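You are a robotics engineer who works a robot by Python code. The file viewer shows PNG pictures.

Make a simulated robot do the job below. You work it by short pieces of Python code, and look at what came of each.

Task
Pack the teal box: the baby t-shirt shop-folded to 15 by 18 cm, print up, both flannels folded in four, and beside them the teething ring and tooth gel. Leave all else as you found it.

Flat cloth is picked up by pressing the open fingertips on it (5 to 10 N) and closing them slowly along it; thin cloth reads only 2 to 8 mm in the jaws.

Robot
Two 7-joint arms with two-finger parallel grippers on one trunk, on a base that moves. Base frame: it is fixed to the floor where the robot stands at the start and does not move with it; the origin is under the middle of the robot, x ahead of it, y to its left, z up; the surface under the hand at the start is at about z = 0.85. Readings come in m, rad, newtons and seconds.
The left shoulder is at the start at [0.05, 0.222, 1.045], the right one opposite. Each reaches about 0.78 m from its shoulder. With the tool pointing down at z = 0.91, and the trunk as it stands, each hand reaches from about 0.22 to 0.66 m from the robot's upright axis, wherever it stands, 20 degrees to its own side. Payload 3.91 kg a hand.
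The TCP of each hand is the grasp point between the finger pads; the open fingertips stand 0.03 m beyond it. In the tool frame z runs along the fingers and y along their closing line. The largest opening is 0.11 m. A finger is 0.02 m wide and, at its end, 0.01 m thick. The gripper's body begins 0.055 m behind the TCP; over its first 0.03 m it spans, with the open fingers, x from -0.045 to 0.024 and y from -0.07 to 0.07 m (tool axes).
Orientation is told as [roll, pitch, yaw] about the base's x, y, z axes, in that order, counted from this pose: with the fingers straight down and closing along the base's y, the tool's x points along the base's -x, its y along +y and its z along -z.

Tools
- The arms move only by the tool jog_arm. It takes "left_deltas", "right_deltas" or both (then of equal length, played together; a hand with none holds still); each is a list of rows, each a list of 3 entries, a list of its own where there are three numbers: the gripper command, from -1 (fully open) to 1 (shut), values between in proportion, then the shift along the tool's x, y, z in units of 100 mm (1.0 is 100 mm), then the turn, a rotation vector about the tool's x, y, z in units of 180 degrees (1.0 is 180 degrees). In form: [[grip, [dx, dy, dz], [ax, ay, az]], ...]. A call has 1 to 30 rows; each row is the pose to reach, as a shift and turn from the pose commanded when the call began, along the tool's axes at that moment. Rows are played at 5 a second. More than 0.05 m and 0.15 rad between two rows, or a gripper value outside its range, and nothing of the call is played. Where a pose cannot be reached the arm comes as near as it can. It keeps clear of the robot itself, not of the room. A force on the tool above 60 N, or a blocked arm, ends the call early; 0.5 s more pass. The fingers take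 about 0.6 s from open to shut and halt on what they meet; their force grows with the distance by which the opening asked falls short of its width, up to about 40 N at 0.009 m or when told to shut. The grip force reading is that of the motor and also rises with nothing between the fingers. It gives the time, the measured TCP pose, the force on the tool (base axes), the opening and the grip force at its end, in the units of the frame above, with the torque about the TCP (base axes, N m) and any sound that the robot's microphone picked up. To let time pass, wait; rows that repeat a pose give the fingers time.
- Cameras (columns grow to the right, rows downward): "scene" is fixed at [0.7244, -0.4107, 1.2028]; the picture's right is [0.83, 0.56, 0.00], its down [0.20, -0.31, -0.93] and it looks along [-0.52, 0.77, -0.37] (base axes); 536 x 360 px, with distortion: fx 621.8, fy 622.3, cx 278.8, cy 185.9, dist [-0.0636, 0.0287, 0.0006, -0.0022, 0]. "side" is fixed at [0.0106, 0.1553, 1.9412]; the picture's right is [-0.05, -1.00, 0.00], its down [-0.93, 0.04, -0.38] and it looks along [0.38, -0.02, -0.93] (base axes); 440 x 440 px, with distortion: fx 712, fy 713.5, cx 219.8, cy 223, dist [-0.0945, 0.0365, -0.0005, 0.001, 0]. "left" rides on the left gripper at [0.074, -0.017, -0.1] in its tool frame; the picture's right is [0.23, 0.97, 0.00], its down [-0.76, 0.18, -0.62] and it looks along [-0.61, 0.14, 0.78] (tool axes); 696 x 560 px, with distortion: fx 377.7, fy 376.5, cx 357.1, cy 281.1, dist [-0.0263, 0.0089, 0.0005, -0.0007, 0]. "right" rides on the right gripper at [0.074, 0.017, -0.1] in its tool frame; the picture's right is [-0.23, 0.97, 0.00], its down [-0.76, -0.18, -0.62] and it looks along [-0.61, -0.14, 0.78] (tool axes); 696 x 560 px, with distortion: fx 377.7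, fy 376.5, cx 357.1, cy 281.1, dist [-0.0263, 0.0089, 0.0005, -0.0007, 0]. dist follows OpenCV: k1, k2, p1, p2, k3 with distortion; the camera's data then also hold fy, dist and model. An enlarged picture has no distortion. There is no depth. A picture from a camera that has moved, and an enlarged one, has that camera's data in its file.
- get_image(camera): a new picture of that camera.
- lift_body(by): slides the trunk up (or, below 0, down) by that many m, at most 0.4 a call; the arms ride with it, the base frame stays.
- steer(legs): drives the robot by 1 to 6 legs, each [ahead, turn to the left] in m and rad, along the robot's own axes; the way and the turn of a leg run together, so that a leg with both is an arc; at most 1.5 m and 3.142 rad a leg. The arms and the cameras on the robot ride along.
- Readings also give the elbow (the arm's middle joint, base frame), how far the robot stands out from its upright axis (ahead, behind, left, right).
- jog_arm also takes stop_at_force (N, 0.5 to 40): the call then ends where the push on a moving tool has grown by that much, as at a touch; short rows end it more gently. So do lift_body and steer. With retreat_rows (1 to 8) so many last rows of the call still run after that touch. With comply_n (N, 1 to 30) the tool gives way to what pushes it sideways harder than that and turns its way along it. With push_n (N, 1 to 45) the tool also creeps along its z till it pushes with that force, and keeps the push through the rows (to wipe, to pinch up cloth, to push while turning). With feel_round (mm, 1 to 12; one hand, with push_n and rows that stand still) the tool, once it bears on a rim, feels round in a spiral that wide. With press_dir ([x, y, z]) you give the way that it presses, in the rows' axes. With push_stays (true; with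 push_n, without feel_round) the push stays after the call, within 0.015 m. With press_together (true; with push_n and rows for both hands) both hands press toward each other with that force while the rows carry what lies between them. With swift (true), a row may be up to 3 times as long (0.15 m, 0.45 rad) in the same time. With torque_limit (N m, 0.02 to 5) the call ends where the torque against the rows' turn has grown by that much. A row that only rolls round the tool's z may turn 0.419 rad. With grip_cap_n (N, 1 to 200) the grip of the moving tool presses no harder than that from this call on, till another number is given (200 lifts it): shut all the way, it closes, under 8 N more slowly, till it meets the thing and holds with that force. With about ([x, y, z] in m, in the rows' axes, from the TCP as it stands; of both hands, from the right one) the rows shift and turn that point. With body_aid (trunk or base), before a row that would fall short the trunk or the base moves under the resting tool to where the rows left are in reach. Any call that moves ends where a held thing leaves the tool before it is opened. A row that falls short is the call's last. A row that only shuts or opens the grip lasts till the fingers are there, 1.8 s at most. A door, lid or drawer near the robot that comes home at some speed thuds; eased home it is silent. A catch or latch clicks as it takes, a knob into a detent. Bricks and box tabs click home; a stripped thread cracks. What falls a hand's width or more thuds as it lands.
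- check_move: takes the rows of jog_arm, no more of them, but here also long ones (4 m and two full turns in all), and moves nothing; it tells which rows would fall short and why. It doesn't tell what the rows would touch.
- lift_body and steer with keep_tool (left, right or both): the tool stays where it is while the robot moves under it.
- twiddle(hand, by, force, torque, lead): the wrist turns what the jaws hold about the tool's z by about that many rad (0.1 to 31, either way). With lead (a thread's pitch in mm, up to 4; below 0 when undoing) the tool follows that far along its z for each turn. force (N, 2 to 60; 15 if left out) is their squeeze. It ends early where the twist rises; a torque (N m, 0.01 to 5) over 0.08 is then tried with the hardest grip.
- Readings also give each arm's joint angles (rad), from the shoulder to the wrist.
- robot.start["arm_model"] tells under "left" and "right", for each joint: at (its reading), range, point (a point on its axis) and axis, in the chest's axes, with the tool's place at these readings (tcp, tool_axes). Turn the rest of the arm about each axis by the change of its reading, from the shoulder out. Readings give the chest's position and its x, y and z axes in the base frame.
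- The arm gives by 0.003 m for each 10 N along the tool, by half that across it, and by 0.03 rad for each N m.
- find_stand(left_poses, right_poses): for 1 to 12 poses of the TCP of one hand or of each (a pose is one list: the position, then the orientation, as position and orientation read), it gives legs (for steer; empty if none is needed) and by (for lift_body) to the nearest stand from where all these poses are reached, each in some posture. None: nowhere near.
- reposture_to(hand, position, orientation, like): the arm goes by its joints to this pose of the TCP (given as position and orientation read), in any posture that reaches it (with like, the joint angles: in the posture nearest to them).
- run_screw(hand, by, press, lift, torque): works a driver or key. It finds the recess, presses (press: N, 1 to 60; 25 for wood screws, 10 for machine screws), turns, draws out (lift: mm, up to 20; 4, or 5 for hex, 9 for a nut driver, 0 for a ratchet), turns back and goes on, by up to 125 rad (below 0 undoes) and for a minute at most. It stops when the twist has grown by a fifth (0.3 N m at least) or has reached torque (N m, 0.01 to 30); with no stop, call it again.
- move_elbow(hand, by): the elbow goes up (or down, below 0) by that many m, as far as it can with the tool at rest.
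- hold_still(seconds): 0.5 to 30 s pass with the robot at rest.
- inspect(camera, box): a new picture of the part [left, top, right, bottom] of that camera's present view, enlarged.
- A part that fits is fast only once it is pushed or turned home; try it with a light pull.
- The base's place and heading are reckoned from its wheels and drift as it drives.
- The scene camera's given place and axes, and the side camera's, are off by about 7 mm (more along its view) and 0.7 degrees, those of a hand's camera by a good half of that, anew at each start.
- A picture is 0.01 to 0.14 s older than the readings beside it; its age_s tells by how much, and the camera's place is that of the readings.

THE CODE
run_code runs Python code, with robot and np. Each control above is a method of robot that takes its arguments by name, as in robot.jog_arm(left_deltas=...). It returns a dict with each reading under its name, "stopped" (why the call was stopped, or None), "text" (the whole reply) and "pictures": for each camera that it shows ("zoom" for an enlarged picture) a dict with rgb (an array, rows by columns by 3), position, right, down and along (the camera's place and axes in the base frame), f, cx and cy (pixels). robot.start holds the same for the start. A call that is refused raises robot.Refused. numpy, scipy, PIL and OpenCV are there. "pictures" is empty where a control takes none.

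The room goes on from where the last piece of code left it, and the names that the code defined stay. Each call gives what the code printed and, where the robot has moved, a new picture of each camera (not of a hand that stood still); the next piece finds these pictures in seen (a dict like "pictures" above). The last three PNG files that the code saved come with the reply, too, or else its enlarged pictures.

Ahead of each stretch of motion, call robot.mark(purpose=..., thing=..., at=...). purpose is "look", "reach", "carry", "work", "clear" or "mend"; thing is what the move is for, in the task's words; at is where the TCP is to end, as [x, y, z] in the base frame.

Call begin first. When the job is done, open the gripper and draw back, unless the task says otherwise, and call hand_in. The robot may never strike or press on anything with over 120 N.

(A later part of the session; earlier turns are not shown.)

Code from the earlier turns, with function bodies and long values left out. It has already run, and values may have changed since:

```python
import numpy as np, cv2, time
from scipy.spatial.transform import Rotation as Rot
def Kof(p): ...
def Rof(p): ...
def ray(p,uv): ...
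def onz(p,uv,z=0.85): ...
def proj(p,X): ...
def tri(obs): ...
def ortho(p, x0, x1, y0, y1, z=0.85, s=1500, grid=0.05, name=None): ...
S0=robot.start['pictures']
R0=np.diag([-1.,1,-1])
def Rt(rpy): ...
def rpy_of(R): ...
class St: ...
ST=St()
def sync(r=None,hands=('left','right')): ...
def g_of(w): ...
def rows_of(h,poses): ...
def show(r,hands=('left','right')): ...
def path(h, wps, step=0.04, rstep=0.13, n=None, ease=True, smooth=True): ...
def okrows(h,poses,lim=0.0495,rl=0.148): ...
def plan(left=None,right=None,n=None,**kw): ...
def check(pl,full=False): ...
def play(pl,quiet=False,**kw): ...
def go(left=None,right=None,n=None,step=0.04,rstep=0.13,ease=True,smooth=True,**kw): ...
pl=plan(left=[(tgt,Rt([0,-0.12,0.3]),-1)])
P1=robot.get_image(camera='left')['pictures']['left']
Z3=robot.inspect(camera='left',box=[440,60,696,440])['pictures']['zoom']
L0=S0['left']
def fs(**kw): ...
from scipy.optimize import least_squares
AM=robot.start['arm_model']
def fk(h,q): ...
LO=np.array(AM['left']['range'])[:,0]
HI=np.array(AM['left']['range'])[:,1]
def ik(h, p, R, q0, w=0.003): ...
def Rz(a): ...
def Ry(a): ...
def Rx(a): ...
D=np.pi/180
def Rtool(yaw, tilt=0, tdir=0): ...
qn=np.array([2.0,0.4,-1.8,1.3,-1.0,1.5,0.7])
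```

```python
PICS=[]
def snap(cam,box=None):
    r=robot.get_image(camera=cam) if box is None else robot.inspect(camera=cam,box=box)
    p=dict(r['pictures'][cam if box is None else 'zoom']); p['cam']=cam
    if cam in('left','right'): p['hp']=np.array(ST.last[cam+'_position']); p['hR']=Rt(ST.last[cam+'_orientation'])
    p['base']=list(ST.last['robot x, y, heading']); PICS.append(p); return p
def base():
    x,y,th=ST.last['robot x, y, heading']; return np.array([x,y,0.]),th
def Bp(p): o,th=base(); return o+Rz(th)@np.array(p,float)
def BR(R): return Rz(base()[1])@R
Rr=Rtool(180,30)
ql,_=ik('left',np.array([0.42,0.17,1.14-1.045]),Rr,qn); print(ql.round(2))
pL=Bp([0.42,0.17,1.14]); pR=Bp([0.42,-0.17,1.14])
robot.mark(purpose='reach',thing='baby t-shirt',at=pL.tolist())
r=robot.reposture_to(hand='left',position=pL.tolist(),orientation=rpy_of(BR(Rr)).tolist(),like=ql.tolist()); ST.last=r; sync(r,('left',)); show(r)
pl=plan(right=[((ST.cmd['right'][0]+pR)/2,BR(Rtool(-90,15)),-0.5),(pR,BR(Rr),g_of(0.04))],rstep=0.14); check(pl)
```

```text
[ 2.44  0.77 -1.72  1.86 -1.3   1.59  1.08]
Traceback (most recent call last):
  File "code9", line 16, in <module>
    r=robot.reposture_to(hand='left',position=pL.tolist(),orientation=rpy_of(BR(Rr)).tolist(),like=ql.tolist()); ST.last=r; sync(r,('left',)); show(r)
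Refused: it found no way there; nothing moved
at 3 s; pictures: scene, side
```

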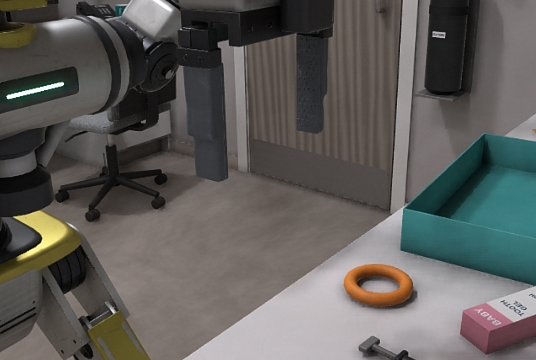

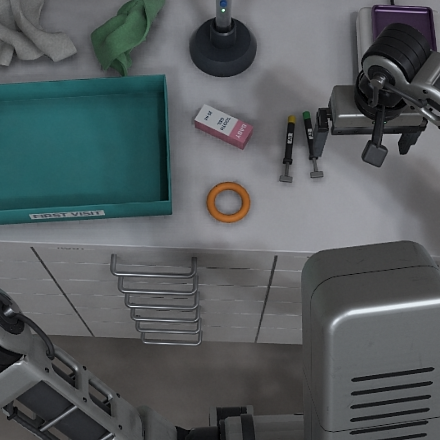

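```python
qc=np.array(ST.last['left_joint angles'])
def jdev(h,q0,q1):
    P=np.array([fk(h,q0+(q1-q0)*s)[0] for s in np.linspace(0,1,21)])
    a,b=P[0],P[-1]; t=np.clip((P-a)@(b-a)/max(1e-9,(b-a)@(b-a)),0,1)
    return np.linalg.norm(P-(a+t[:,None]*(b-a)),axis=1).max(), min(a[2],b[2])-P[:,2].min(),P
d,s,P=jdev('left',qc,ql); print(d,s); print((P[::2]+[0,0,1.045]).round(2))
res=[]
for p in ([0.42,0.17,1.14],[0.42,0.25,1.14],[0.42,0.32,1.1],[0.38,0.42,1.1],[0.3,0.5,1.1],[0.45,0.3,1.05],[0.36,0.55,1.15],[0.3,0.6,1.1]):
    for t in (15,30,50):
        for seed in (qn,np.array([2.0,1.0,-1.8,1.5,-1.5,1.5,1.0]),np.array([2.2,1.3,-1.8,1.5,-1.5,1.5,1.0])):
            q,e=ik('left',np.array(p)-[0,0,1.045],Rtool(180,t),seed)
            if e<0.002:
                d,s,_=jdev('left',qc,q); res.append((round(d,3),round(s,3),p,t,q.round(2)))
res.sort(key=lambda a:a[0]+2*max(0,a[1]-0.04))
for a in res[:14]: print(a)
```

```text
0.407450428545758 0.09334210270605767
[[0.36 0.56 1.24]
 [0.26 0.72 1.21]
 [0.18 0.82 1.16]
 [0.17 0.89 1.09]
 [0.27 0.89 1.05]
 [0.43 0.81 1.06]
 [0.55 0.62 1.12]
 [0.57 0.39 1.18]
 [0.51 0.21 1.18]
 [0.44 0.14 1.14]
 [0.42 0.17 1.14]]
(np.float64(0.256), np.float64(0.0), [0.3, 0.5, 1.1], 15, array([ 0.71,  1.84, -0.08,  1.7 , -1.27,  1.9 ,  0.11]))
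(np.float64(0.257), np.float64(0.0), [0.3, 0.5, 1.1], 15, array([ 0.72,  1.79, -0.05,  1.7 , -1.3 ,  1.95,  0.12]))
(np.float64(0.257), np.float64(0.0), [0.3, 0.5, 1.1], 15, array([ 0.72,  1.81, -0.06,  1.7 , -1.29,  1.93,  0.12]))
(np.float64(0.287), np.float64(0.0), [0.3, 0.6, 1.1], 15, array([ 0.5 ,  1.95, -0.12,  1.31, -1.25,  1.79, -0.3 ]))
(np.float64(0.287), np.float64(0.0), [0.3, 0.6, 1.1], 15, array([ 0.51,  1.94, -0.11,  1.31, -1.26,  1.8 , -0.29]))
(np.float64(0.287), np.float64(0.0), [0.3, 0.6, 1.1], 15, array([ 0.5 ,  1.95, -0.13,  1.31, -1.24,  1.78, -0.3 ]))
(np.float64(0.374), np.float64(0.021), [0.42, 0.25, 1.14], 50, array([ 2.33,  1.14, -1.55,  2.15, -1.66,  1.52,  1.02]))
(np.float64(0.375), np.float64(0.015), [0.42, 0.32, 1.1], 50, array([ 2.25,  1.4 , -1.58,  2.2 , -1.72,  1.43,  0.81]))
(np.float64(0.377), np.float64(0.015), [0.42, 0.32, 1.1], 50, array([ 2.26,  1.4 , -1.6 ,  2.2 , -1.72,  1.42,  0.81]))
(np.float64(0.378), np.float64(0.02), [0.42, 0.25, 1.14], 50, array([ 2.37,  1.14, -1.6 ,  2.15, -1.65,  1.5 ,  1.02]))
(np.float64(0.38), np.float64(0.004), [0.38, 0.42, 1.1], 50, array([ 2.26,  1.69, -1.5 ,  2.11, -1.61,  1.46,  0.43]))
(np.float64(0.382), np.float64(0.02), [0.42, 0.25, 1.14], 50, array([ 2.4 ,  1.14, -1.64,  2.15, -1.65,  1.49,  1.02]))
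(np.float64(0.382), np.float64(0.004), [0.38, 0.42, 1.1], 50, array([ 2.27,  1.69, -1.51,  2.11, -1.61,  1.46,  0.43]))
(np.float64(0.384), np.float64(0.015), [0.42, 0.32, 1.1], 50, array([ 2.34,  1.4 , -1.68,  2.2 , -1.71,  1.41,  0.81]))
at 3 s; pictures: none, as the robot has not moved
```

```python
from scipy.optimize import minimize
def cost(qm):
    d1,s1,P1_=jdev('left',qc,qm); d2,s2,P2_=jdev('left',qm,ql)
    L=np.linalg.norm(np.diff(P1_,axis=0),axis=1).sum()+np.linalg.norm(np.diff(P2_,axis=0),axis=1).sum()
    pen=sum(50*max(0,v)**2*20 for v in (d1-0.16,d2-0.16,s1-0.03,s2-0.03,0.03-P1_[:,2].min(),0.03-P2_[:,2].min()))
    return L+pen+0.03*(np.abs(qm-qc).sum()+np.abs(ql-qm).sum())+0.05*(np.abs(qm-qc).max()+np.abs(ql-qm).max())
best=[]
for s0 in ([0.72,1.8,-0.06,1.7,-1.29,1.9,0.12],[0.5,1.6,0,2.0,0.5,-0.3,0.3],[1.5,1.5,-1.0,2.0,-1.3,1.5,0.5],[-0.3,2.0,0.8,2.1,-1.2,1.5,0.5]):
    o=minimize(cost,np.array(s0),method='L-BFGS-B',bounds=list(zip(LO+0.1,HI-0.1)),options=dict(maxiter=25)); best.append((o.fun,o.x))
    d1,s1,A=jdev('left',qc,o.x); d2,s2,B=jdev('left',o.x,ql)
    p,R,pts=fk('left',o.x)
    print(round(o.fun,3),o.x.round(2),np.round([d1,s1,d2,s2],3),(p+[0,0,1.045]).round(2),'toolz',R[:,2].round(2),'elbow',pts[3].round(2))
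```

```text
1.466 [ 0.45  2.47 -0.23  2.05  1.03 -0.67  0.12] [0.091 0.022 0.047 0.017] [0.42 0.48 1.23] toolz [ 0.85  0.51 -0.14] elbow [-0.03  0.41  0.21]
1.466 [ 0.44  2.47 -0.22  2.04  1.03 -0.69  0.3 ] [0.091 0.022 0.048 0.017] [0.42 0.49 1.23] toolz [ 0.84  0.52 -0.15] elbow [-0.03  0.41  0.22]
1.466 [ 0.45  2.47 -0.24  2.03  1.04 -0.66  0.5 ] [0.093 0.021 0.046 0.017] [0.42 0.49 1.23] toolz [ 0.84  0.51 -0.15] elbow [-0.03  0.41  0.21]
2.199 [ 0.29  2.    0.18  2.41 -1.56  0.12  0.5 ] [0.17  0.    0.092 0.022] [0.38 0.16 1.16] toolz [ 0.73 -0.68 -0.11] elbow [0.03 0.49 0.13]
at 3 s; pictures: none, as the robot has not moved
```

```python
qm=np.array([0.45,2.45,-0.23,2.04,1.03,-0.67,0.3]); p,R,_=fk('left',qm)
robot.mark(purpose='reach',thing='baby t-shirt',at=pL.tolist())
r=robot.reposture_to(hand='left',position=(Bp(p)+[0,0,ST.last['chest position'][2]]).tolist(),orientation=rpy_of(BR(R)).tolist(),like=qm.tolist()); ST.last=r; sync(r,('left',)); show(r,('left',))
r=robot.reposture_to(hand='left',position=pL.tolist(),orientation=rpy_of(BR(Rr)).tolist(),like=ql.tolist()); ST.last=r; sync(r,('left',)); show(r)
pl=plan(right=[((ST.cmd['right'][0]+pR)/2,BR(Rtool(-90,15)),-1),(pR,BR(Rr),-1)],rstep=0.14); check(pl)
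```

```text
t 5.8 stopped: None | base [0.0009, 0.0022, 0.002] chest [0.0001, -0.0001, 1.0444]
  left [0.4181, 0.4885, 1.228] [1.405, -0.403, -0.97] F [-0.8, 4.1, -2.2] w 0.11 gf 0.0 q [0.463, 2.421, -0.223, 2.035, 1.035, -0.689, 0.267] elb [-0.031, 0.422, 1.251]
Traceback (most recent call last):
  File "code12", line 5, in <module>
    r=robot.reposture_to(hand='left',position=pL.tolist(),orientation=rpy_of(BR(Rr)).tolist(),like=ql.tolist()); ST.last=r; sync(r,('left',)); show(r)
Refused: it found no way there; nothing moved
at 6 s; pictures: scene, left, side
```

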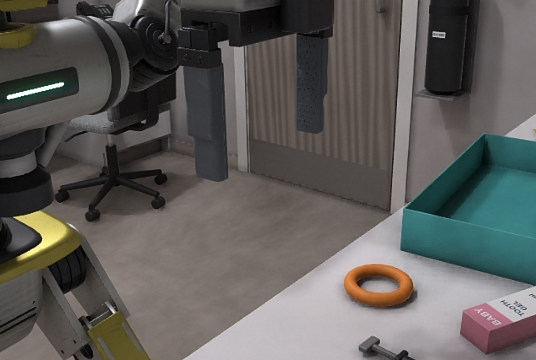

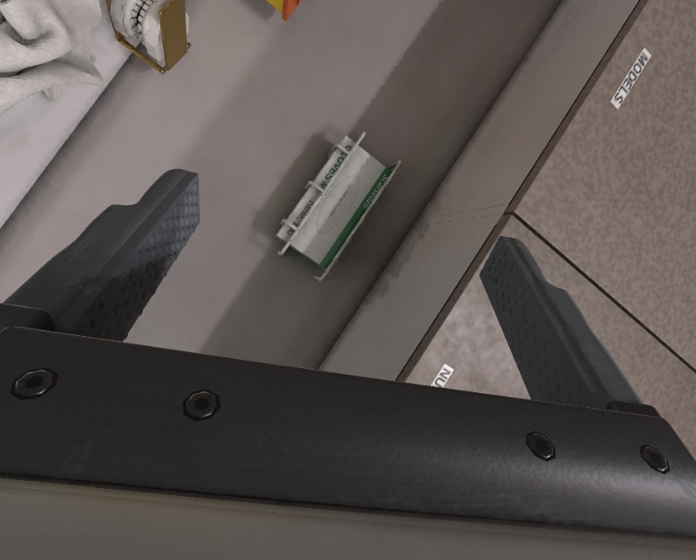

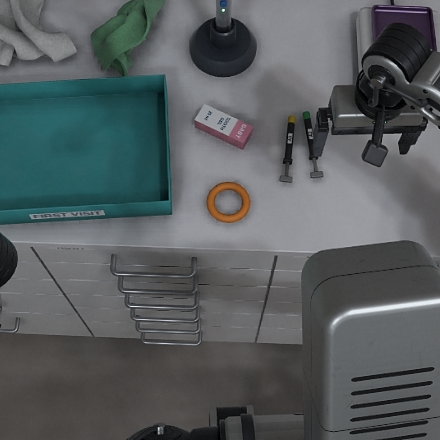

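```python
P2=snap('left')
print('wall/counter line',onz(P2,[(5,250),(130,55)],0.85))
for xw in (0.66,0.7,0.74):
    o=np.array(P2['position']); out=[]
    for uv in [(400,380),(512,212),(640,5)]:
        v=ray(P2,uv)[0]; t=(xw+0.075*o[1]-o[0])/(v[0]-0.075*v[1]); out.append((o+t*v).round(3))
    print('cupboard front if x0=',xw,out)
for uv in [(325,368),(430,220),(565,5)]:
    v=ray(P2,uv)[0]; t=(0.995+0.075*o[1]-o[0])/(v[0]-0.075*v[1]); print('cupboard/wall',(o+t*v).round(3))
for uv in [(279,252),(365,133),(318,279),(399,162)]:
    v=ray(P2,uv)[0]; t=(0.92+0.075*o[1]-o[0])/(v[0]-0.075*v[1]); print('gloves',(o+t*v).round(3))
qc=np.array(ST.last['left_joint angles'])
for s in np.linspace(0,1,9):
    q=qc+(ql-qc)*s; p,R,pts=fk('left',q); print(q.round(2),'tcp',(p+[0,0,1.045]).round(2),'wrist',(pts[5]+[0,0,1.045]).round(2),'elb',(pts[3]+[0,0,1.045]).round(2),'cam',(p+R@[0.074,-0.017,-0.1]+[0,0,1.045]).round(2))
pl=plan(right=[((ST.cmd['right'][0]+pR)/2,BR(Rtool(-90,15)),-1),(pR,BR(Rr),-1)],rstep=0.14); check(pl);
```

```text
wall/counter line [[1.035  0.1804 0.85  ]
 [1.012  0.5712 0.85  ]]
cupboard front if x0= 0.66 [array([0.691, 0.418, 1.409]), array([0.709, 0.658, 1.412]), array([0.733, 0.976, 1.405])]
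cupboard front if x0= 0.7 [array([0.731, 0.411, 1.43 ]), array([0.751, 0.675, 1.433]), array([0.777, 1.025, 1.426])]
cupboard front if x0= 0.74 [array([0.77 , 0.404, 1.452]), array([0.792, 0.692, 1.455]), array([0.821, 1.074, 1.446])]
cupboard/wall [1.017 0.299 1.432]
cupboard/wall [1.045 0.671 1.442]
cupboard/wall [1.088 1.24  1.426]
gloves [0.953 0.445 1.224]
gloves [0.973 0.702 1.228]
gloves [0.953 0.444 1.306]
gloves [0.973 0.7   1.307]
[ 0.46  2.42 -0.22  2.04  1.03 -0.69  0.27] tcp [0.42 0.49 1.23] wrist [0.26 0.39 1.26] elb [-0.03  0.42  1.25] cam [0.3  0.49 1.2 ]
[ 0.71  2.21 -0.41  2.01  0.74 -0.4   0.37] tcp [0.42 0.5  1.25] wrist [0.24 0.45 1.24] elb [-0.05  0.47  1.19] cam [0.31 0.52 1.19]
[ 0.96  2.01 -0.6   1.99  0.45 -0.12  0.47] tcp [0.43 0.46 1.25] wrist [0.24 0.47 1.2 ] elb [-0.04  0.5   1.12] cam [0.34 0.52 1.18]
[ 1.21  1.8  -0.78  1.97  0.16  0.17  0.57] tcp [0.43 0.39 1.25] wrist [0.27 0.47 1.18] elb [0.   0.52 1.08] cam [0.38 0.48 1.17]
[ 1.45  1.59 -0.97  1.95 -0.13  0.45  0.67] tcp [0.43 0.3  1.23] wrist [0.31 0.44 1.18] elb [0.06 0.52 1.05] cam [0.42 0.41 1.18]
[ 1.7   1.39 -1.16  1.93 -0.43  0.74  0.77] tcp [0.41 0.21 1.2 ] wrist [0.34 0.39 1.2 ] elb [0.12 0.51 1.06] cam [0.44 0.33 1.19]
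[ 1.95  1.18 -1.34  1.9  -0.72  1.02  0.88] tcp [0.4  0.15 1.16] wrist [0.35 0.32 1.24] elb [0.17 0.49 1.1 ] cam [0.45 0.26 1.2 ]
[ 2.2   0.97 -1.53  1.88 -1.01  1.31  0.98] tcp [0.4  0.14 1.13] wrist [0.35 0.24 1.28] elb [0.2  0.46 1.15] cam [0.45 0.21 1.22]
[ 2.44  0.77 -1.72  1.86 -1.3   1.59  1.08] tcp [0.42 0.17 1.14] wrist [0.33 0.17 1.3 ] elb [0.2  0.41 1.22] cam [0.43 0.19 1.26]
check(26 rows): every row is in reach
at 6 s; pictures: scene, side
```

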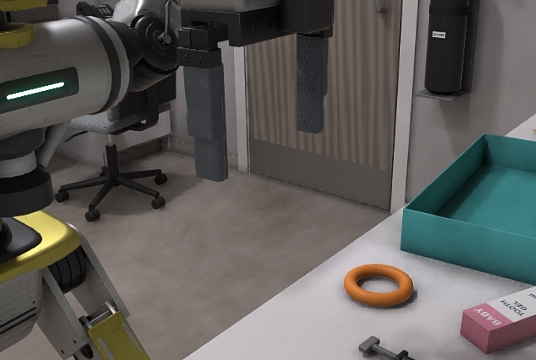

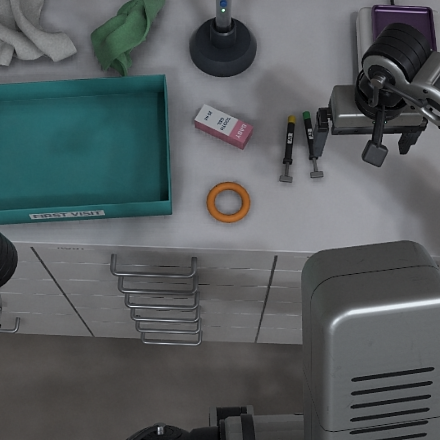

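```python
robot.mark(purpose='reach',thing='baby t-shirt',at=pR.tolist())
r=play(pl)
done=False
for pp,tl in (([0.42,0.17,1.14],30),([0.42,0.22,1.14],30),([0.42,0.25,1.15],40),([0.42,0.28,1.18],50)):
    q,e=ik('left',np.array(pp)-[0,0,ST.last['chest position'][2]],Rtool(180,tl),ql)
    try:
        robot.mark(purpose='reach',thing='baby t-shirt',at=Bp(pp).tolist())
        r=robot.reposture_to(hand='left',position=Bp(pp).tolist(),orientation=rpy_of(BR(Rtool(180,tl))).tolist(),like=q.tolist()); ST.last=r; sync(r,('left',)); show(r); print(r['stands out']); break
    except robot.Refused as ex: print(pp,ex)
```

```text
t 11.5 stopped: None | base [0.0009, 0.0022, 0.002] chest [0.0001, 0.0001, 1.045]
  right [0.4214, -0.1668, 1.1396] [-0.002, 0.52, -3.14] F [1.0, -0.1, 1.1] w 0.11 gf 0.0 q [2.665, 0.709, -2.005, 1.855, -1.168, 1.421, 1.019] elb [0.167, -0.402, 1.253]
  > right joints allow a turn about the tool's z of: [2.094, -4.014]
[0.42, 0.17, 1.14] it found no way there; nothing moved
[0.42, 0.22, 1.14] it found no way there; nothing moved
[0.42, 0.25, 1.15] it found no way there; nothing moved
[0.42, 0.28, 1.18] it found no way there; nothing moved
at 11 s; pictures: scene, right, side
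```

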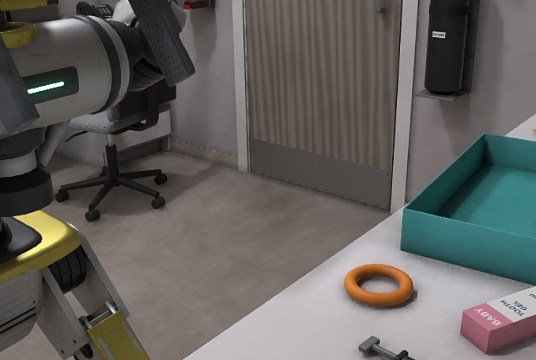

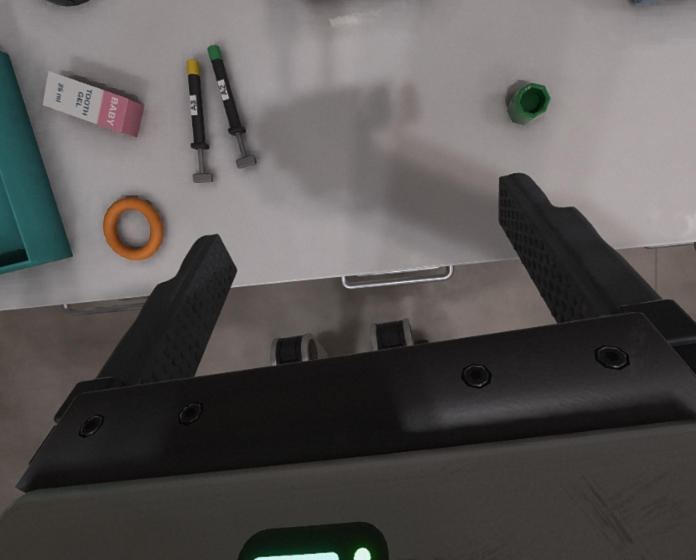

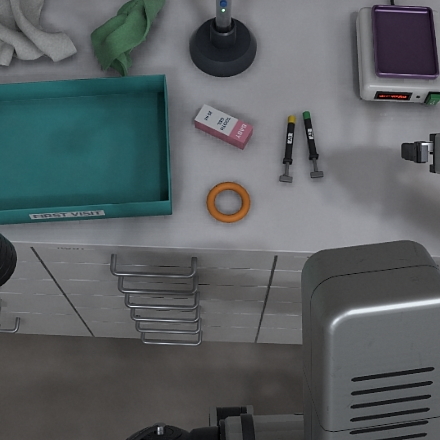

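```python
P3=snap('right')
qc=np.array(ST.last['left_joint angles'])
for s in (0.9,0.8,0.72,0.64,0.56):
    q=qc+(ql-qc)*s; p,R,_=fk('left',q); pp=Bp(p)+[0,0,ST.last['chest position'][2]]
    try:
        robot.mark(purpose='reach',thing='baby t-shirt',at=pL.tolist())
        r=robot.reposture_to(hand='left',position=pp.tolist(),orientation=rpy_of(BR(R)).tolist(),like=q.tolist()); ST.last=r; sync(r,('left',)); print('s',s,q.round(2)); show(r); print(r['stands out']); break
    except robot.Refused as ex: print(s,ex)
pl=plan(left=[(pL,BR(Rr),-1)],rstep=0.14); check(pl);
```

```text
0.9 it found no way there; nothing moved
0.8 it found no way there; nothing moved
0.72 it found no way there; nothing moved
s 0.64 [ 1.73  1.36 -1.18  1.92 -0.46  0.77  0.79]
t 14.1 stopped: None | base [0.0009, 0.0022, 0.002] chest [0.0, 0.0, 1.0447]
  left [0.4121, 0.2043, 1.1969] [1.517, 0.047, -2.766] F [0.6, 3.3, -2.9] w 0.11 gf 0.0 q [0.035, 2.269, 0.051, 1.915, 0.738, 0.895, -0.194] elb [0.063, 0.45, 1.237]
  right [0.4213, -0.1669, 1.1396] [-0.003, 0.52, -3.14] F [1.2, -0.9, 0.9] w 0.11 gf 0.0 q [2.665, 0.709, -2.005, 1.854, -1.168, 1.421, 1.019] elb [0.167, -0.402, 1.252]
[0.46, 0.29, 0.52, 0.47]
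check(13 rows): every row is in reach
at 14 s; pictures: scene, left, side
```

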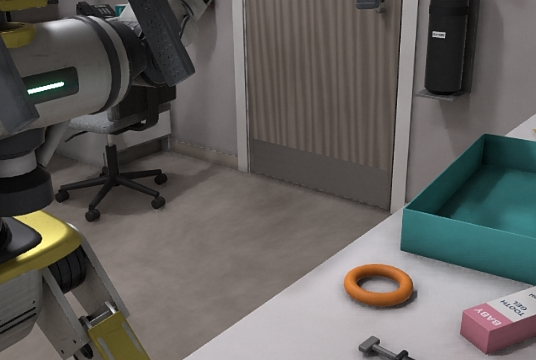

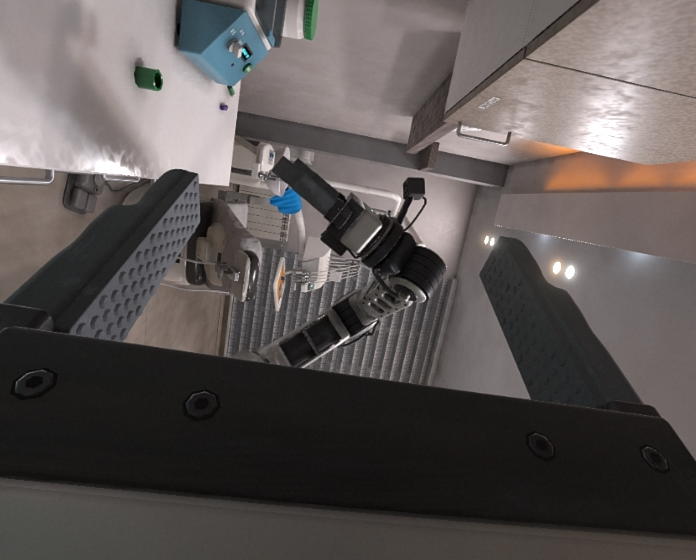

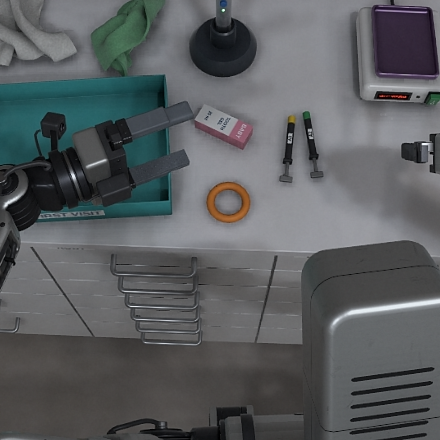

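```python
qold=qc.copy(); qc=np.array(ST.last['left_joint angles']); qR=np.array(ST.last['right_joint angles'])
for a,b in ((qold,qR),(qold,ql),(qc,qR),(qc,ql)):
    d,s,P=jdev('left',a,b); print(round(d,3),round(s,3))
for pp,tl in (([0.42,0.17,1.14],30),([0.5,0.17,1.1],45),([0.55,0.2,1.1],45),([0.45,0.17,1.05],45),([0.42,0.15,1.0],45),([0.55,0.17,1.05],30)):
    for seed in (ql,qR,np.array([1.7,0.9,-1.3,1.9,-1.2,1.2,1.0])):
        q,e=ik('left',np.array(pp)-[0,0,1.045],Rtool(180,tl),seed); d,s,P=jdev('left',qc,q)
        print(pp,tl,q.round(2),round(e,4),round(d,3),round(s,3),'min y',P[:,1].min().round(2))
pl2=plan(left=[(Bp([0.66,0.125,0.98]),BR(Rtool(180,30)),-1)],rstep=0.14); check(pl2);
```

```text
0.061 0.014
0.055 0.016
0.112 0.043
0.115 0.05
[0.42, 0.17, 1.14] 30 [ 2.44  0.77 -1.72  1.86 -1.3   1.59  1.08] 0.0 0.115 0.05 min y 0.16
[0.42, 0.17, 1.14] 30 [ 2.67  0.72 -2.01  1.86 -1.17  1.42  1.02] 0.0 0.112 0.044 min y 0.14
[0.42, 0.17, 1.14] 30 [ 2.18  0.76 -1.39  1.86 -1.44  1.78  1.12] 0.0 0.123 0.06 min y 0.17
[0.5, 0.17, 1.1] 45 [ 2.31  0.77 -1.81  1.91 -1.7   1.32  1.15] 0.0 0.133 0.07 min y 0.17
[0.5, 0.17, 1.1] 45 [ 2.53  0.71 -2.1   1.91 -1.58  1.14  1.16] 0.0 0.126 0.064 min y 0.15
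[0.5, 0.17, 1.1] 45 [ 2.02  0.79 -1.46  1.91 -1.83  1.53  1.11] 0.0 0.146 0.079 min y 0.17
[0.55, 0.2, 1.1] 45 [ 2.25  0.77 -1.85  1.72 -1.7   1.24  0.98] 0.0 0.145 0.079 min y 0.2
[0.55, 0.2, 1.1] 45 [ 2.46  0.7  -2.13  1.72 -1.56  1.07  1.  ] 0.0 0.141 0.077 min y 0.17
[0.55, 0.2, 1.1] 45 [ 1.99  0.79 -1.5   1.72 -1.85  1.43  0.94] 0.0 0.152 0.083 min y 0.2
[0.45, 0.17, 1.05] 45 [ 2.28  0.87 -1.83  2.19 -1.8   1.35  1.34] 0.0001 0.121 0.054 min y 0.17
[0.45, 0.17, 1.05] 45 [ 2.52  0.81 -2.11  2.19 -1.72  1.17  1.38] 0.0001 0.113 0.048 min y 0.15
[0.45, 0.17, 1.05] 45 [ 1.93  0.89 -1.44  2.19 -1.9   1.56  1.28] 0.0001 0.134 0.065 min y 0.17
[0.42, 0.15, 1.0] 45 [ 2.19  0.84 -1.84  2.35 -1.93  1.37  1.56] 0.0001 0.113 0.046 min y 0.15
[0.42, 0.15, 1.0] 45 [ 2.42  0.77 -2.09  2.35 -1.88  1.21  1.62] 0.0001 0.106 0.039 min y 0.14
[0.42, 0.15, 1.0] 45 [ 1.84  0.86 -1.47  2.35 -2.02  1.59  1.47] 0.0001 0.128 0.057 min y 0.15
[0.55, 0.17, 1.05] 30 [ 2.16  0.63 -1.85  1.57 -1.51  1.33  0.93] 0.0 0.144 0.053 min y 0.16
[0.55, 0.17, 1.05] 30 [ 2.34  0.57 -2.11  1.57 -1.35  1.17  0.9 ] 0.0 0.143 0.052 min y 0.14
[0.55, 0.17, 1.05] 30 [ 1.96  0.65 -1.56  1.57 -1.68  1.5   0.92] 0.0 0.148 0.056 min y 0.17
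check(13 rows): left hand would fall short: row 11, 12, 13 (row 11: joint 1, 2 at its end (1 is at the shoulder); short by 0.026 m and 0.105 rad; another posture of the arm reaches the last pose; with body_aid the robot looks for a place from which the rows are in reach)
at 14 s; pictures: scene, side
```

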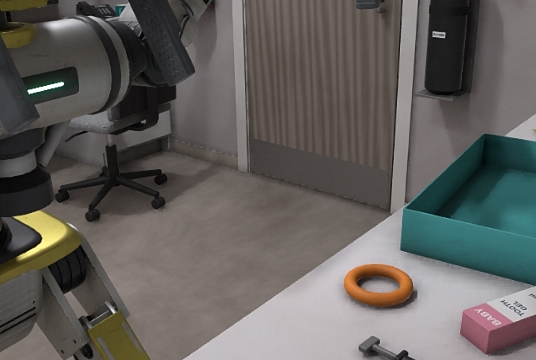

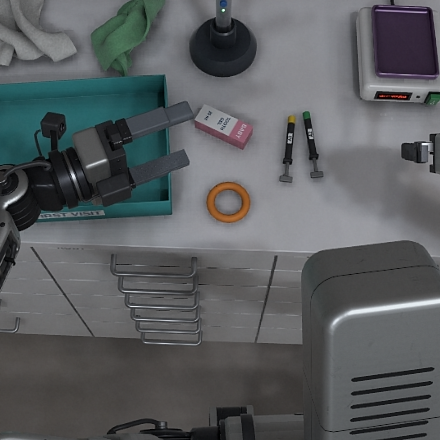

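```python
cands=[]
for pp in ([0.5,0.17,1.08],[0.5,0.17,1.02],[0.52,0.22,1.05],[0.54,0.2,1.1],[0.56,0.2,1.03],[0.55,0.3,1.05],[0.58,0.3,1.1]):
    for tl in (0,10,20):
        X=np.array(pp)-[0,0,1.045]
        qf,ef=ik('left',X,Rtool(180,tl),np.array([-1.0,2.5,1.2,1.4,-1.0,1.5,0.8]),w=0.0005)
        if ef<0.012 and qf[1]>1.6: continue
        q,e=ik('left',X,Rtool(180,tl),np.array([2.3,0.5,-2.0,1.4,-1.1,1.4,0.8]))
        if e>0.002: continue
        d,s,P=jdev('left',qc,q); cands.append((d,s,pp,tl,q))
cands.sort(key=lambda a:a[1])
for d,s,pp,tl,q in cands:
    try:
        robot.mark(purpose='reach',thing='baby t-shirt',at=Bp(pp).tolist())
        r=robot.reposture_to(hand='left',position=Bp(pp).tolist(),orientation=rpy_of(BR(Rtool(180,tl))).tolist(),like=q.tolist()); ST.last=r; sync(r,('left',)); print(pp,tl,q.round(2)); show(r); print(r['stands out']); break
    except robot.Refused as ex: print(pp,tl,round(d,3),round(s,3),q.round(2),ex)
```

```text
[0.5, 0.17, 1.08] 0 [ 2.27  0.44 -2.    1.2  -0.96  1.72  0.67]
t 19.1 stopped: None | base [0.0009, 0.0022, 0.002] chest [-0.0, -0.0, 1.0455]
  left [0.5006, 0.174, 1.0799] [0.002, 0.0, -3.138] F [0.1, -1.7, -1.9] w 0.11 gf 0.0 q [2.265, 0.45, -1.997, 1.203, -0.967, 1.719, 0.665] elb [0.267, 0.335, 1.216]
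  right [0.4214, -0.1669, 1.1399] [-0.003, 0.52, -3.14] F [0.1, 0.1, 1.9] w 0.11 gf 0.0 q [2.667, 0.709, -2.007, 1.855, -1.168, 1.417, 1.019] elb [0.166, -0.402, 1.253]
[0.6, 0.29, 0.41, 0.47]
at 19 s; pictures: scene, left, side
```

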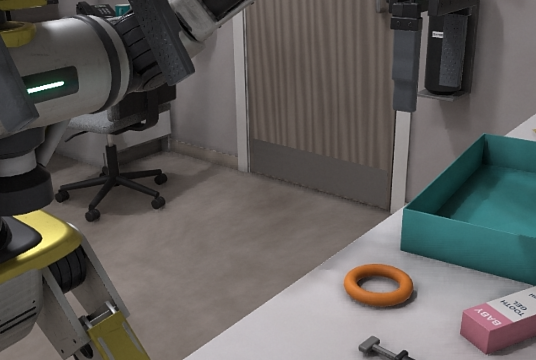

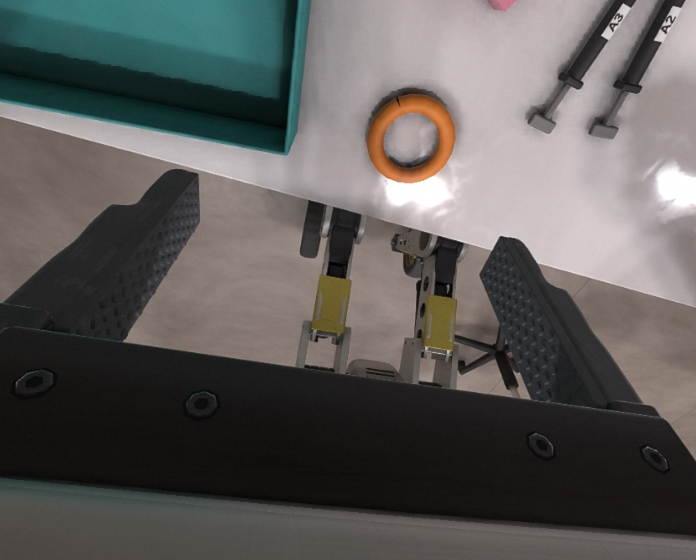

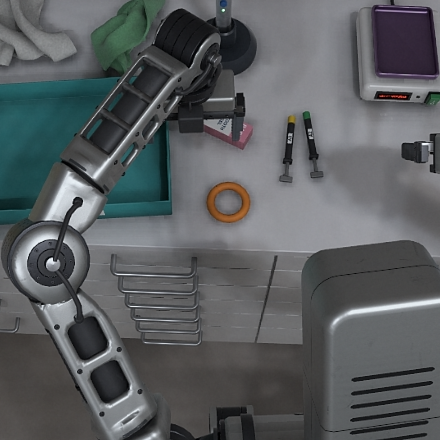

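```python
P4=snap('left')
print('tripod',onz(P4,[(505,355),(460,340),(520,395)],0.0),onz(P4,(505,355),0.3))
for z in (0.2,0.3,0.4,0.5):
    print(z,'knees (right cam)',onz(P3,[(293,337),(391,322)],z).round(3).tolist(),'left cam',onz(P4,[(345,212),(447,240)],z).round(3).tolist())
print('wheel',onz(P4,[(312,203),(308,257)],0.1))
print('handle (right cam)',[onz(P3,[(347,287),(449,277)],z).round(3).tolist() for z in (0.75,0.78,0.81)])
print('edge right cam',onz(P3,[(10,309),(400,271),(690,242)],0.85))
print('edge left cam',onz(P4,[(5,118),(300,198),(690,303)],0.85))
print('ring',tri([(P3,(133,228)),(P4,(411,137)),(S0['side'],(228,202))]))
print('handle L',tri([(S0['side'],(193,275)),(P3,(68,309))]),tri([(S0['side'],(114,272)),(S0['left'],(350,35))]))
snap('left',[260,170,560,410]); snap('right',[230,240,480,400]);
```

```text
tripod [[-0.6195 -0.8156  0.    ]
 [-0.5699 -0.5635  0.    ]
 [-0.899  -1.0471 -0.    ]] [-0.3159 -0.5594  0.3   ]
0.2 knees (right cam) [[0.153, 0.197, 0.2], [0.15, -0.102, 0.2]] left cam [[0.056, 0.105, 0.2], [0.034, -0.219, 0.2]]
0.3 knees (right cam) [[0.179, 0.161, 0.3], [0.177, -0.11, 0.3]] left cam [[0.109, 0.114, 0.3], [0.089, -0.177, 0.3]]
0.4 knees (right cam) [[0.206, 0.125, 0.4], [0.204, -0.117, 0.4]] left cam [[0.162, 0.123, 0.4], [0.145, -0.135, 0.4]]
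0.5 knees (right cam) [[0.232, 0.089, 0.5], [0.231, -0.125, 0.5]] left cam [[0.215, 0.132, 0.5], [0.2, -0.093, 0.5]]
wheel [[ 0.0109  0.2035  0.1   ]
 [-0.1975  0.1845  0.1   ]]
handle (right cam) [[[0.358, -0.093, 0.75], [0.347, -0.233, 0.75]], [[0.362, -0.098, 0.78], [0.352, -0.23, 0.78]], [[0.367, -0.104, 0.81], [0.357, -0.227, 0.81]]]
edge right cam [[ 0.4219  0.3282  0.85  ]
 [ 0.3802 -0.1722  0.85  ]
 [ 0.3569 -0.4655  0.85  ]]
edge left cam [[ 0.4224  0.4597  0.85  ]
 [ 0.4049  0.2076  0.85  ]
 [ 0.377  -0.2635  0.85  ]]
ring (array([0.4868, 0.1218, 0.8572]), [0.0005, 0.0026, 0.0024])
handle L (array([0.3844, 0.1917, 0.8827]), [0.0294, 0.0294]) (array([0.3852, 0.3161, 0.8204]), [0.0028, 0.0028])
at 19 s; pictures: 063_zoom.png, 064_zoom.png
```

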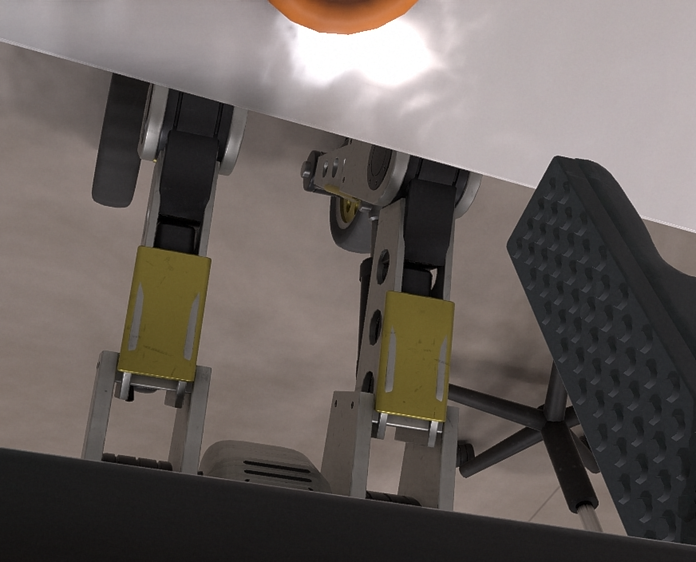

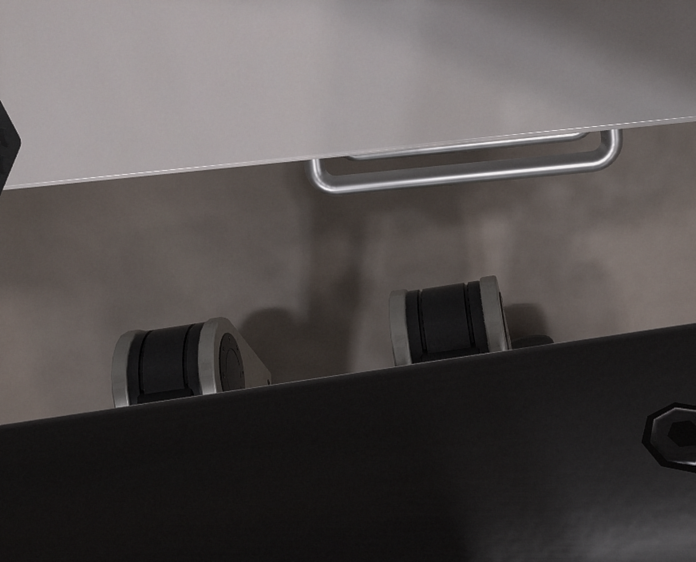

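```python
robot.mark(purpose='reach',thing='baby t-shirt',at=[0.67,1.0,1.16])
r=robot.lift_body(by=0.08); ST.last=r; show(r,())
r=robot.steer(legs=[[0,1.414],[0.874,0],[0,-1.2],[0.024,-0.294]]); ST.last=r; sync(r); show(r); print(r['stands out'])
A=snap('left'); B=snap('right')
ortho(A,0.35,0.95,0.45,1.25,s=1200,name='a.png'); ortho(B,0.35,0.95,0.45,1.25,s=1200,name='b.png');
```

```text
t 20.7 stopped: None | base [0.0009, 0.0022, 0.002] chest [0.0002, 0.0, 1.1248]
t 32.6 stopped: stopped in leg 2: the robot was blocked (the scanner: something stands in the base's way); the commanded pose is now the measured one | base [0.1087, 0.754, 1.415] chest [0.1097, 0.7538, 1.1247]
  left [0.0178, 1.2752, 1.16] [0.004, 0.0, -1.728] F [-0.3, -0.9, -0.1] w 0.11 gf 0.0 q [2.265, 0.449, -1.993, 1.199, -0.965, 1.721, 0.667] elb [-0.179, 1.071, 1.295]
  right [0.3413, 1.1434, 1.2201] [-0.004, 0.52, -1.728] F [1.2, 1.2, 3.0] w 0.11 gf 0.2 q [2.66, 0.71, -1.997, 1.854, -1.169, 1.426, 1.019] elb [0.533, 0.855, 1.332]
  > stops so far: 1
  > stopped in leg 2: the robot was blocked (the scanner: something stands in the base's way); the commanded pose is now the measured one
[0.6, 0.29, 0.41, 0.47]
at 33 s; pictures: scene, right, left, side, a.png, b.png
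```

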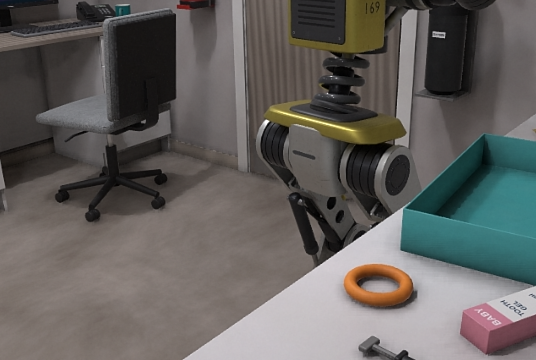

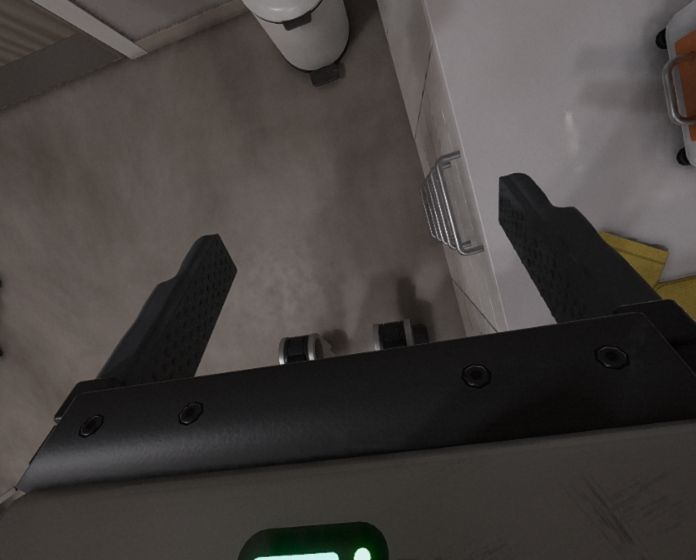

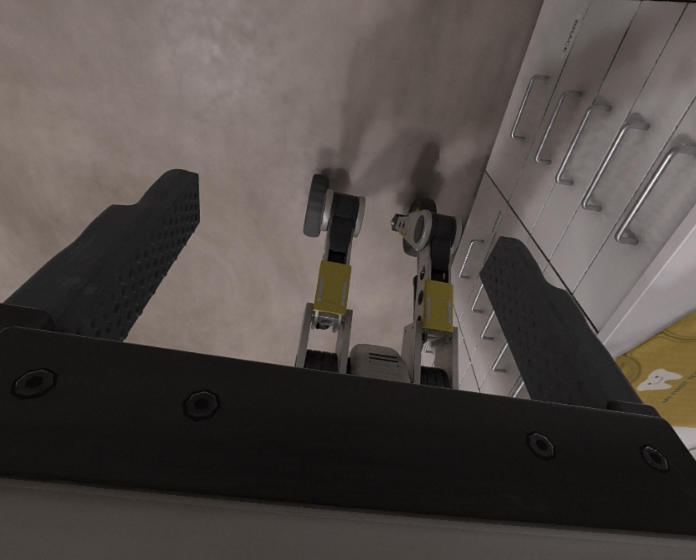

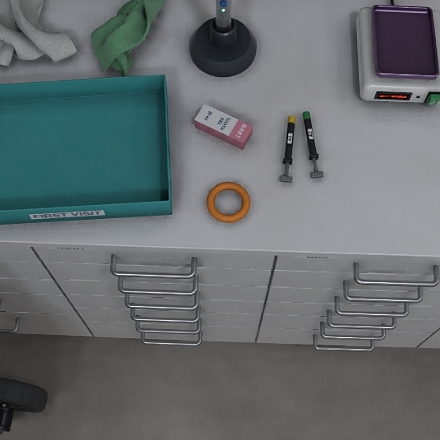

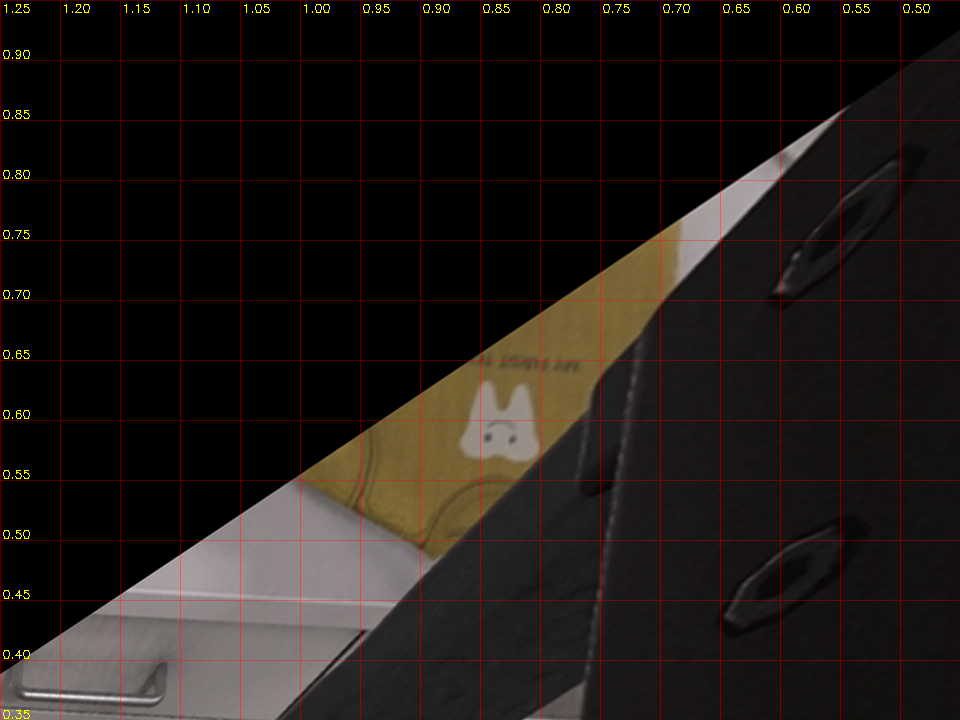

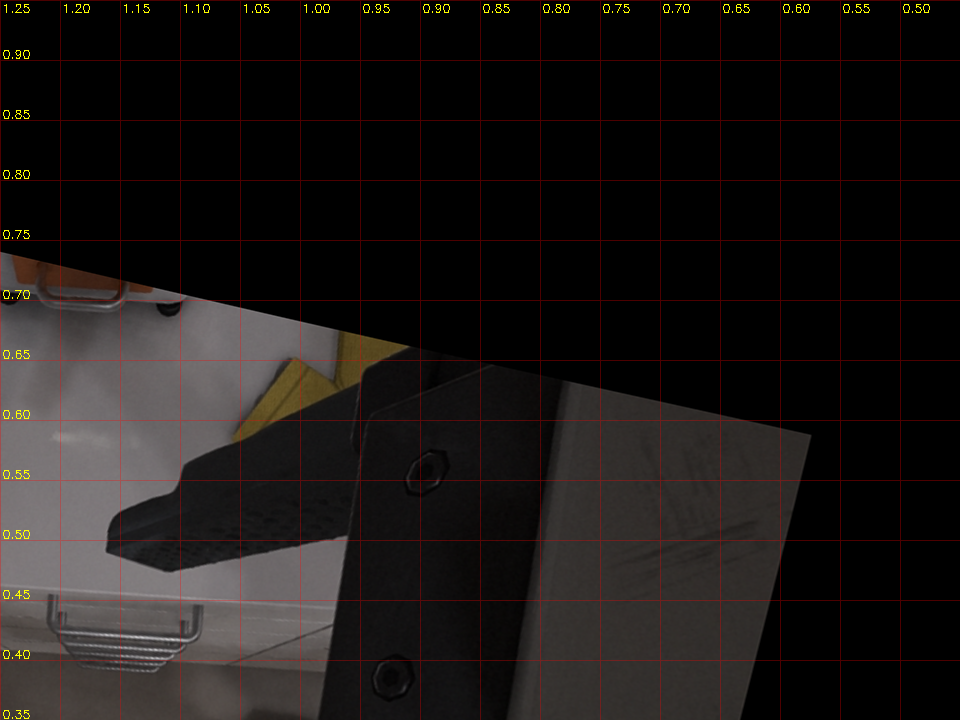

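```python
robot.mark(purpose='reach',thing='baby t-shirt',at=[0.62,0.99,1.16])
r=robot.steer(legs=[[0,0.12],[0.09,0],[0,-1.595]]); ST.last=r; sync(r); show(r); print(r['stands out'])
A=snap('left'); B=snap('right')
ortho(A,0.35,0.95,0.45,1.25,s=1200,name='a.png'); ortho(B,0.35,0.95,0.45,1.25,s=1200,name='b.png');
```

```text
t 38.3 stopped: None | base [0.1106, 0.8402, -0.067] chest [0.1128, 0.841, 1.1247]
  left [0.6231, 0.9816, 1.1602] [0.004, 0.0, 3.08] F [-0.2, -0.6, 0.2] w 0.11 gf 0.2 q [2.265, 0.45, -1.991, 1.201, -0.967, 1.723, 0.667] elb [0.401, 1.158, 1.2949]
  right [0.5226, 0.6474, 1.2201] [-0.004, 0.52, 3.079] F [1.0, -0.4, 0.9] w 0.11 gf 0.1 q [2.66, 0.709, -1.997, 1.852, -1.169, 1.426, 1.021] elb [0.254, 0.429, 1.331]
  > stops so far: 1
[0.6, 0.29, 0.41, 0.47]
at 38 s; pictures: scene, right, left, side, a.png, b.png
```

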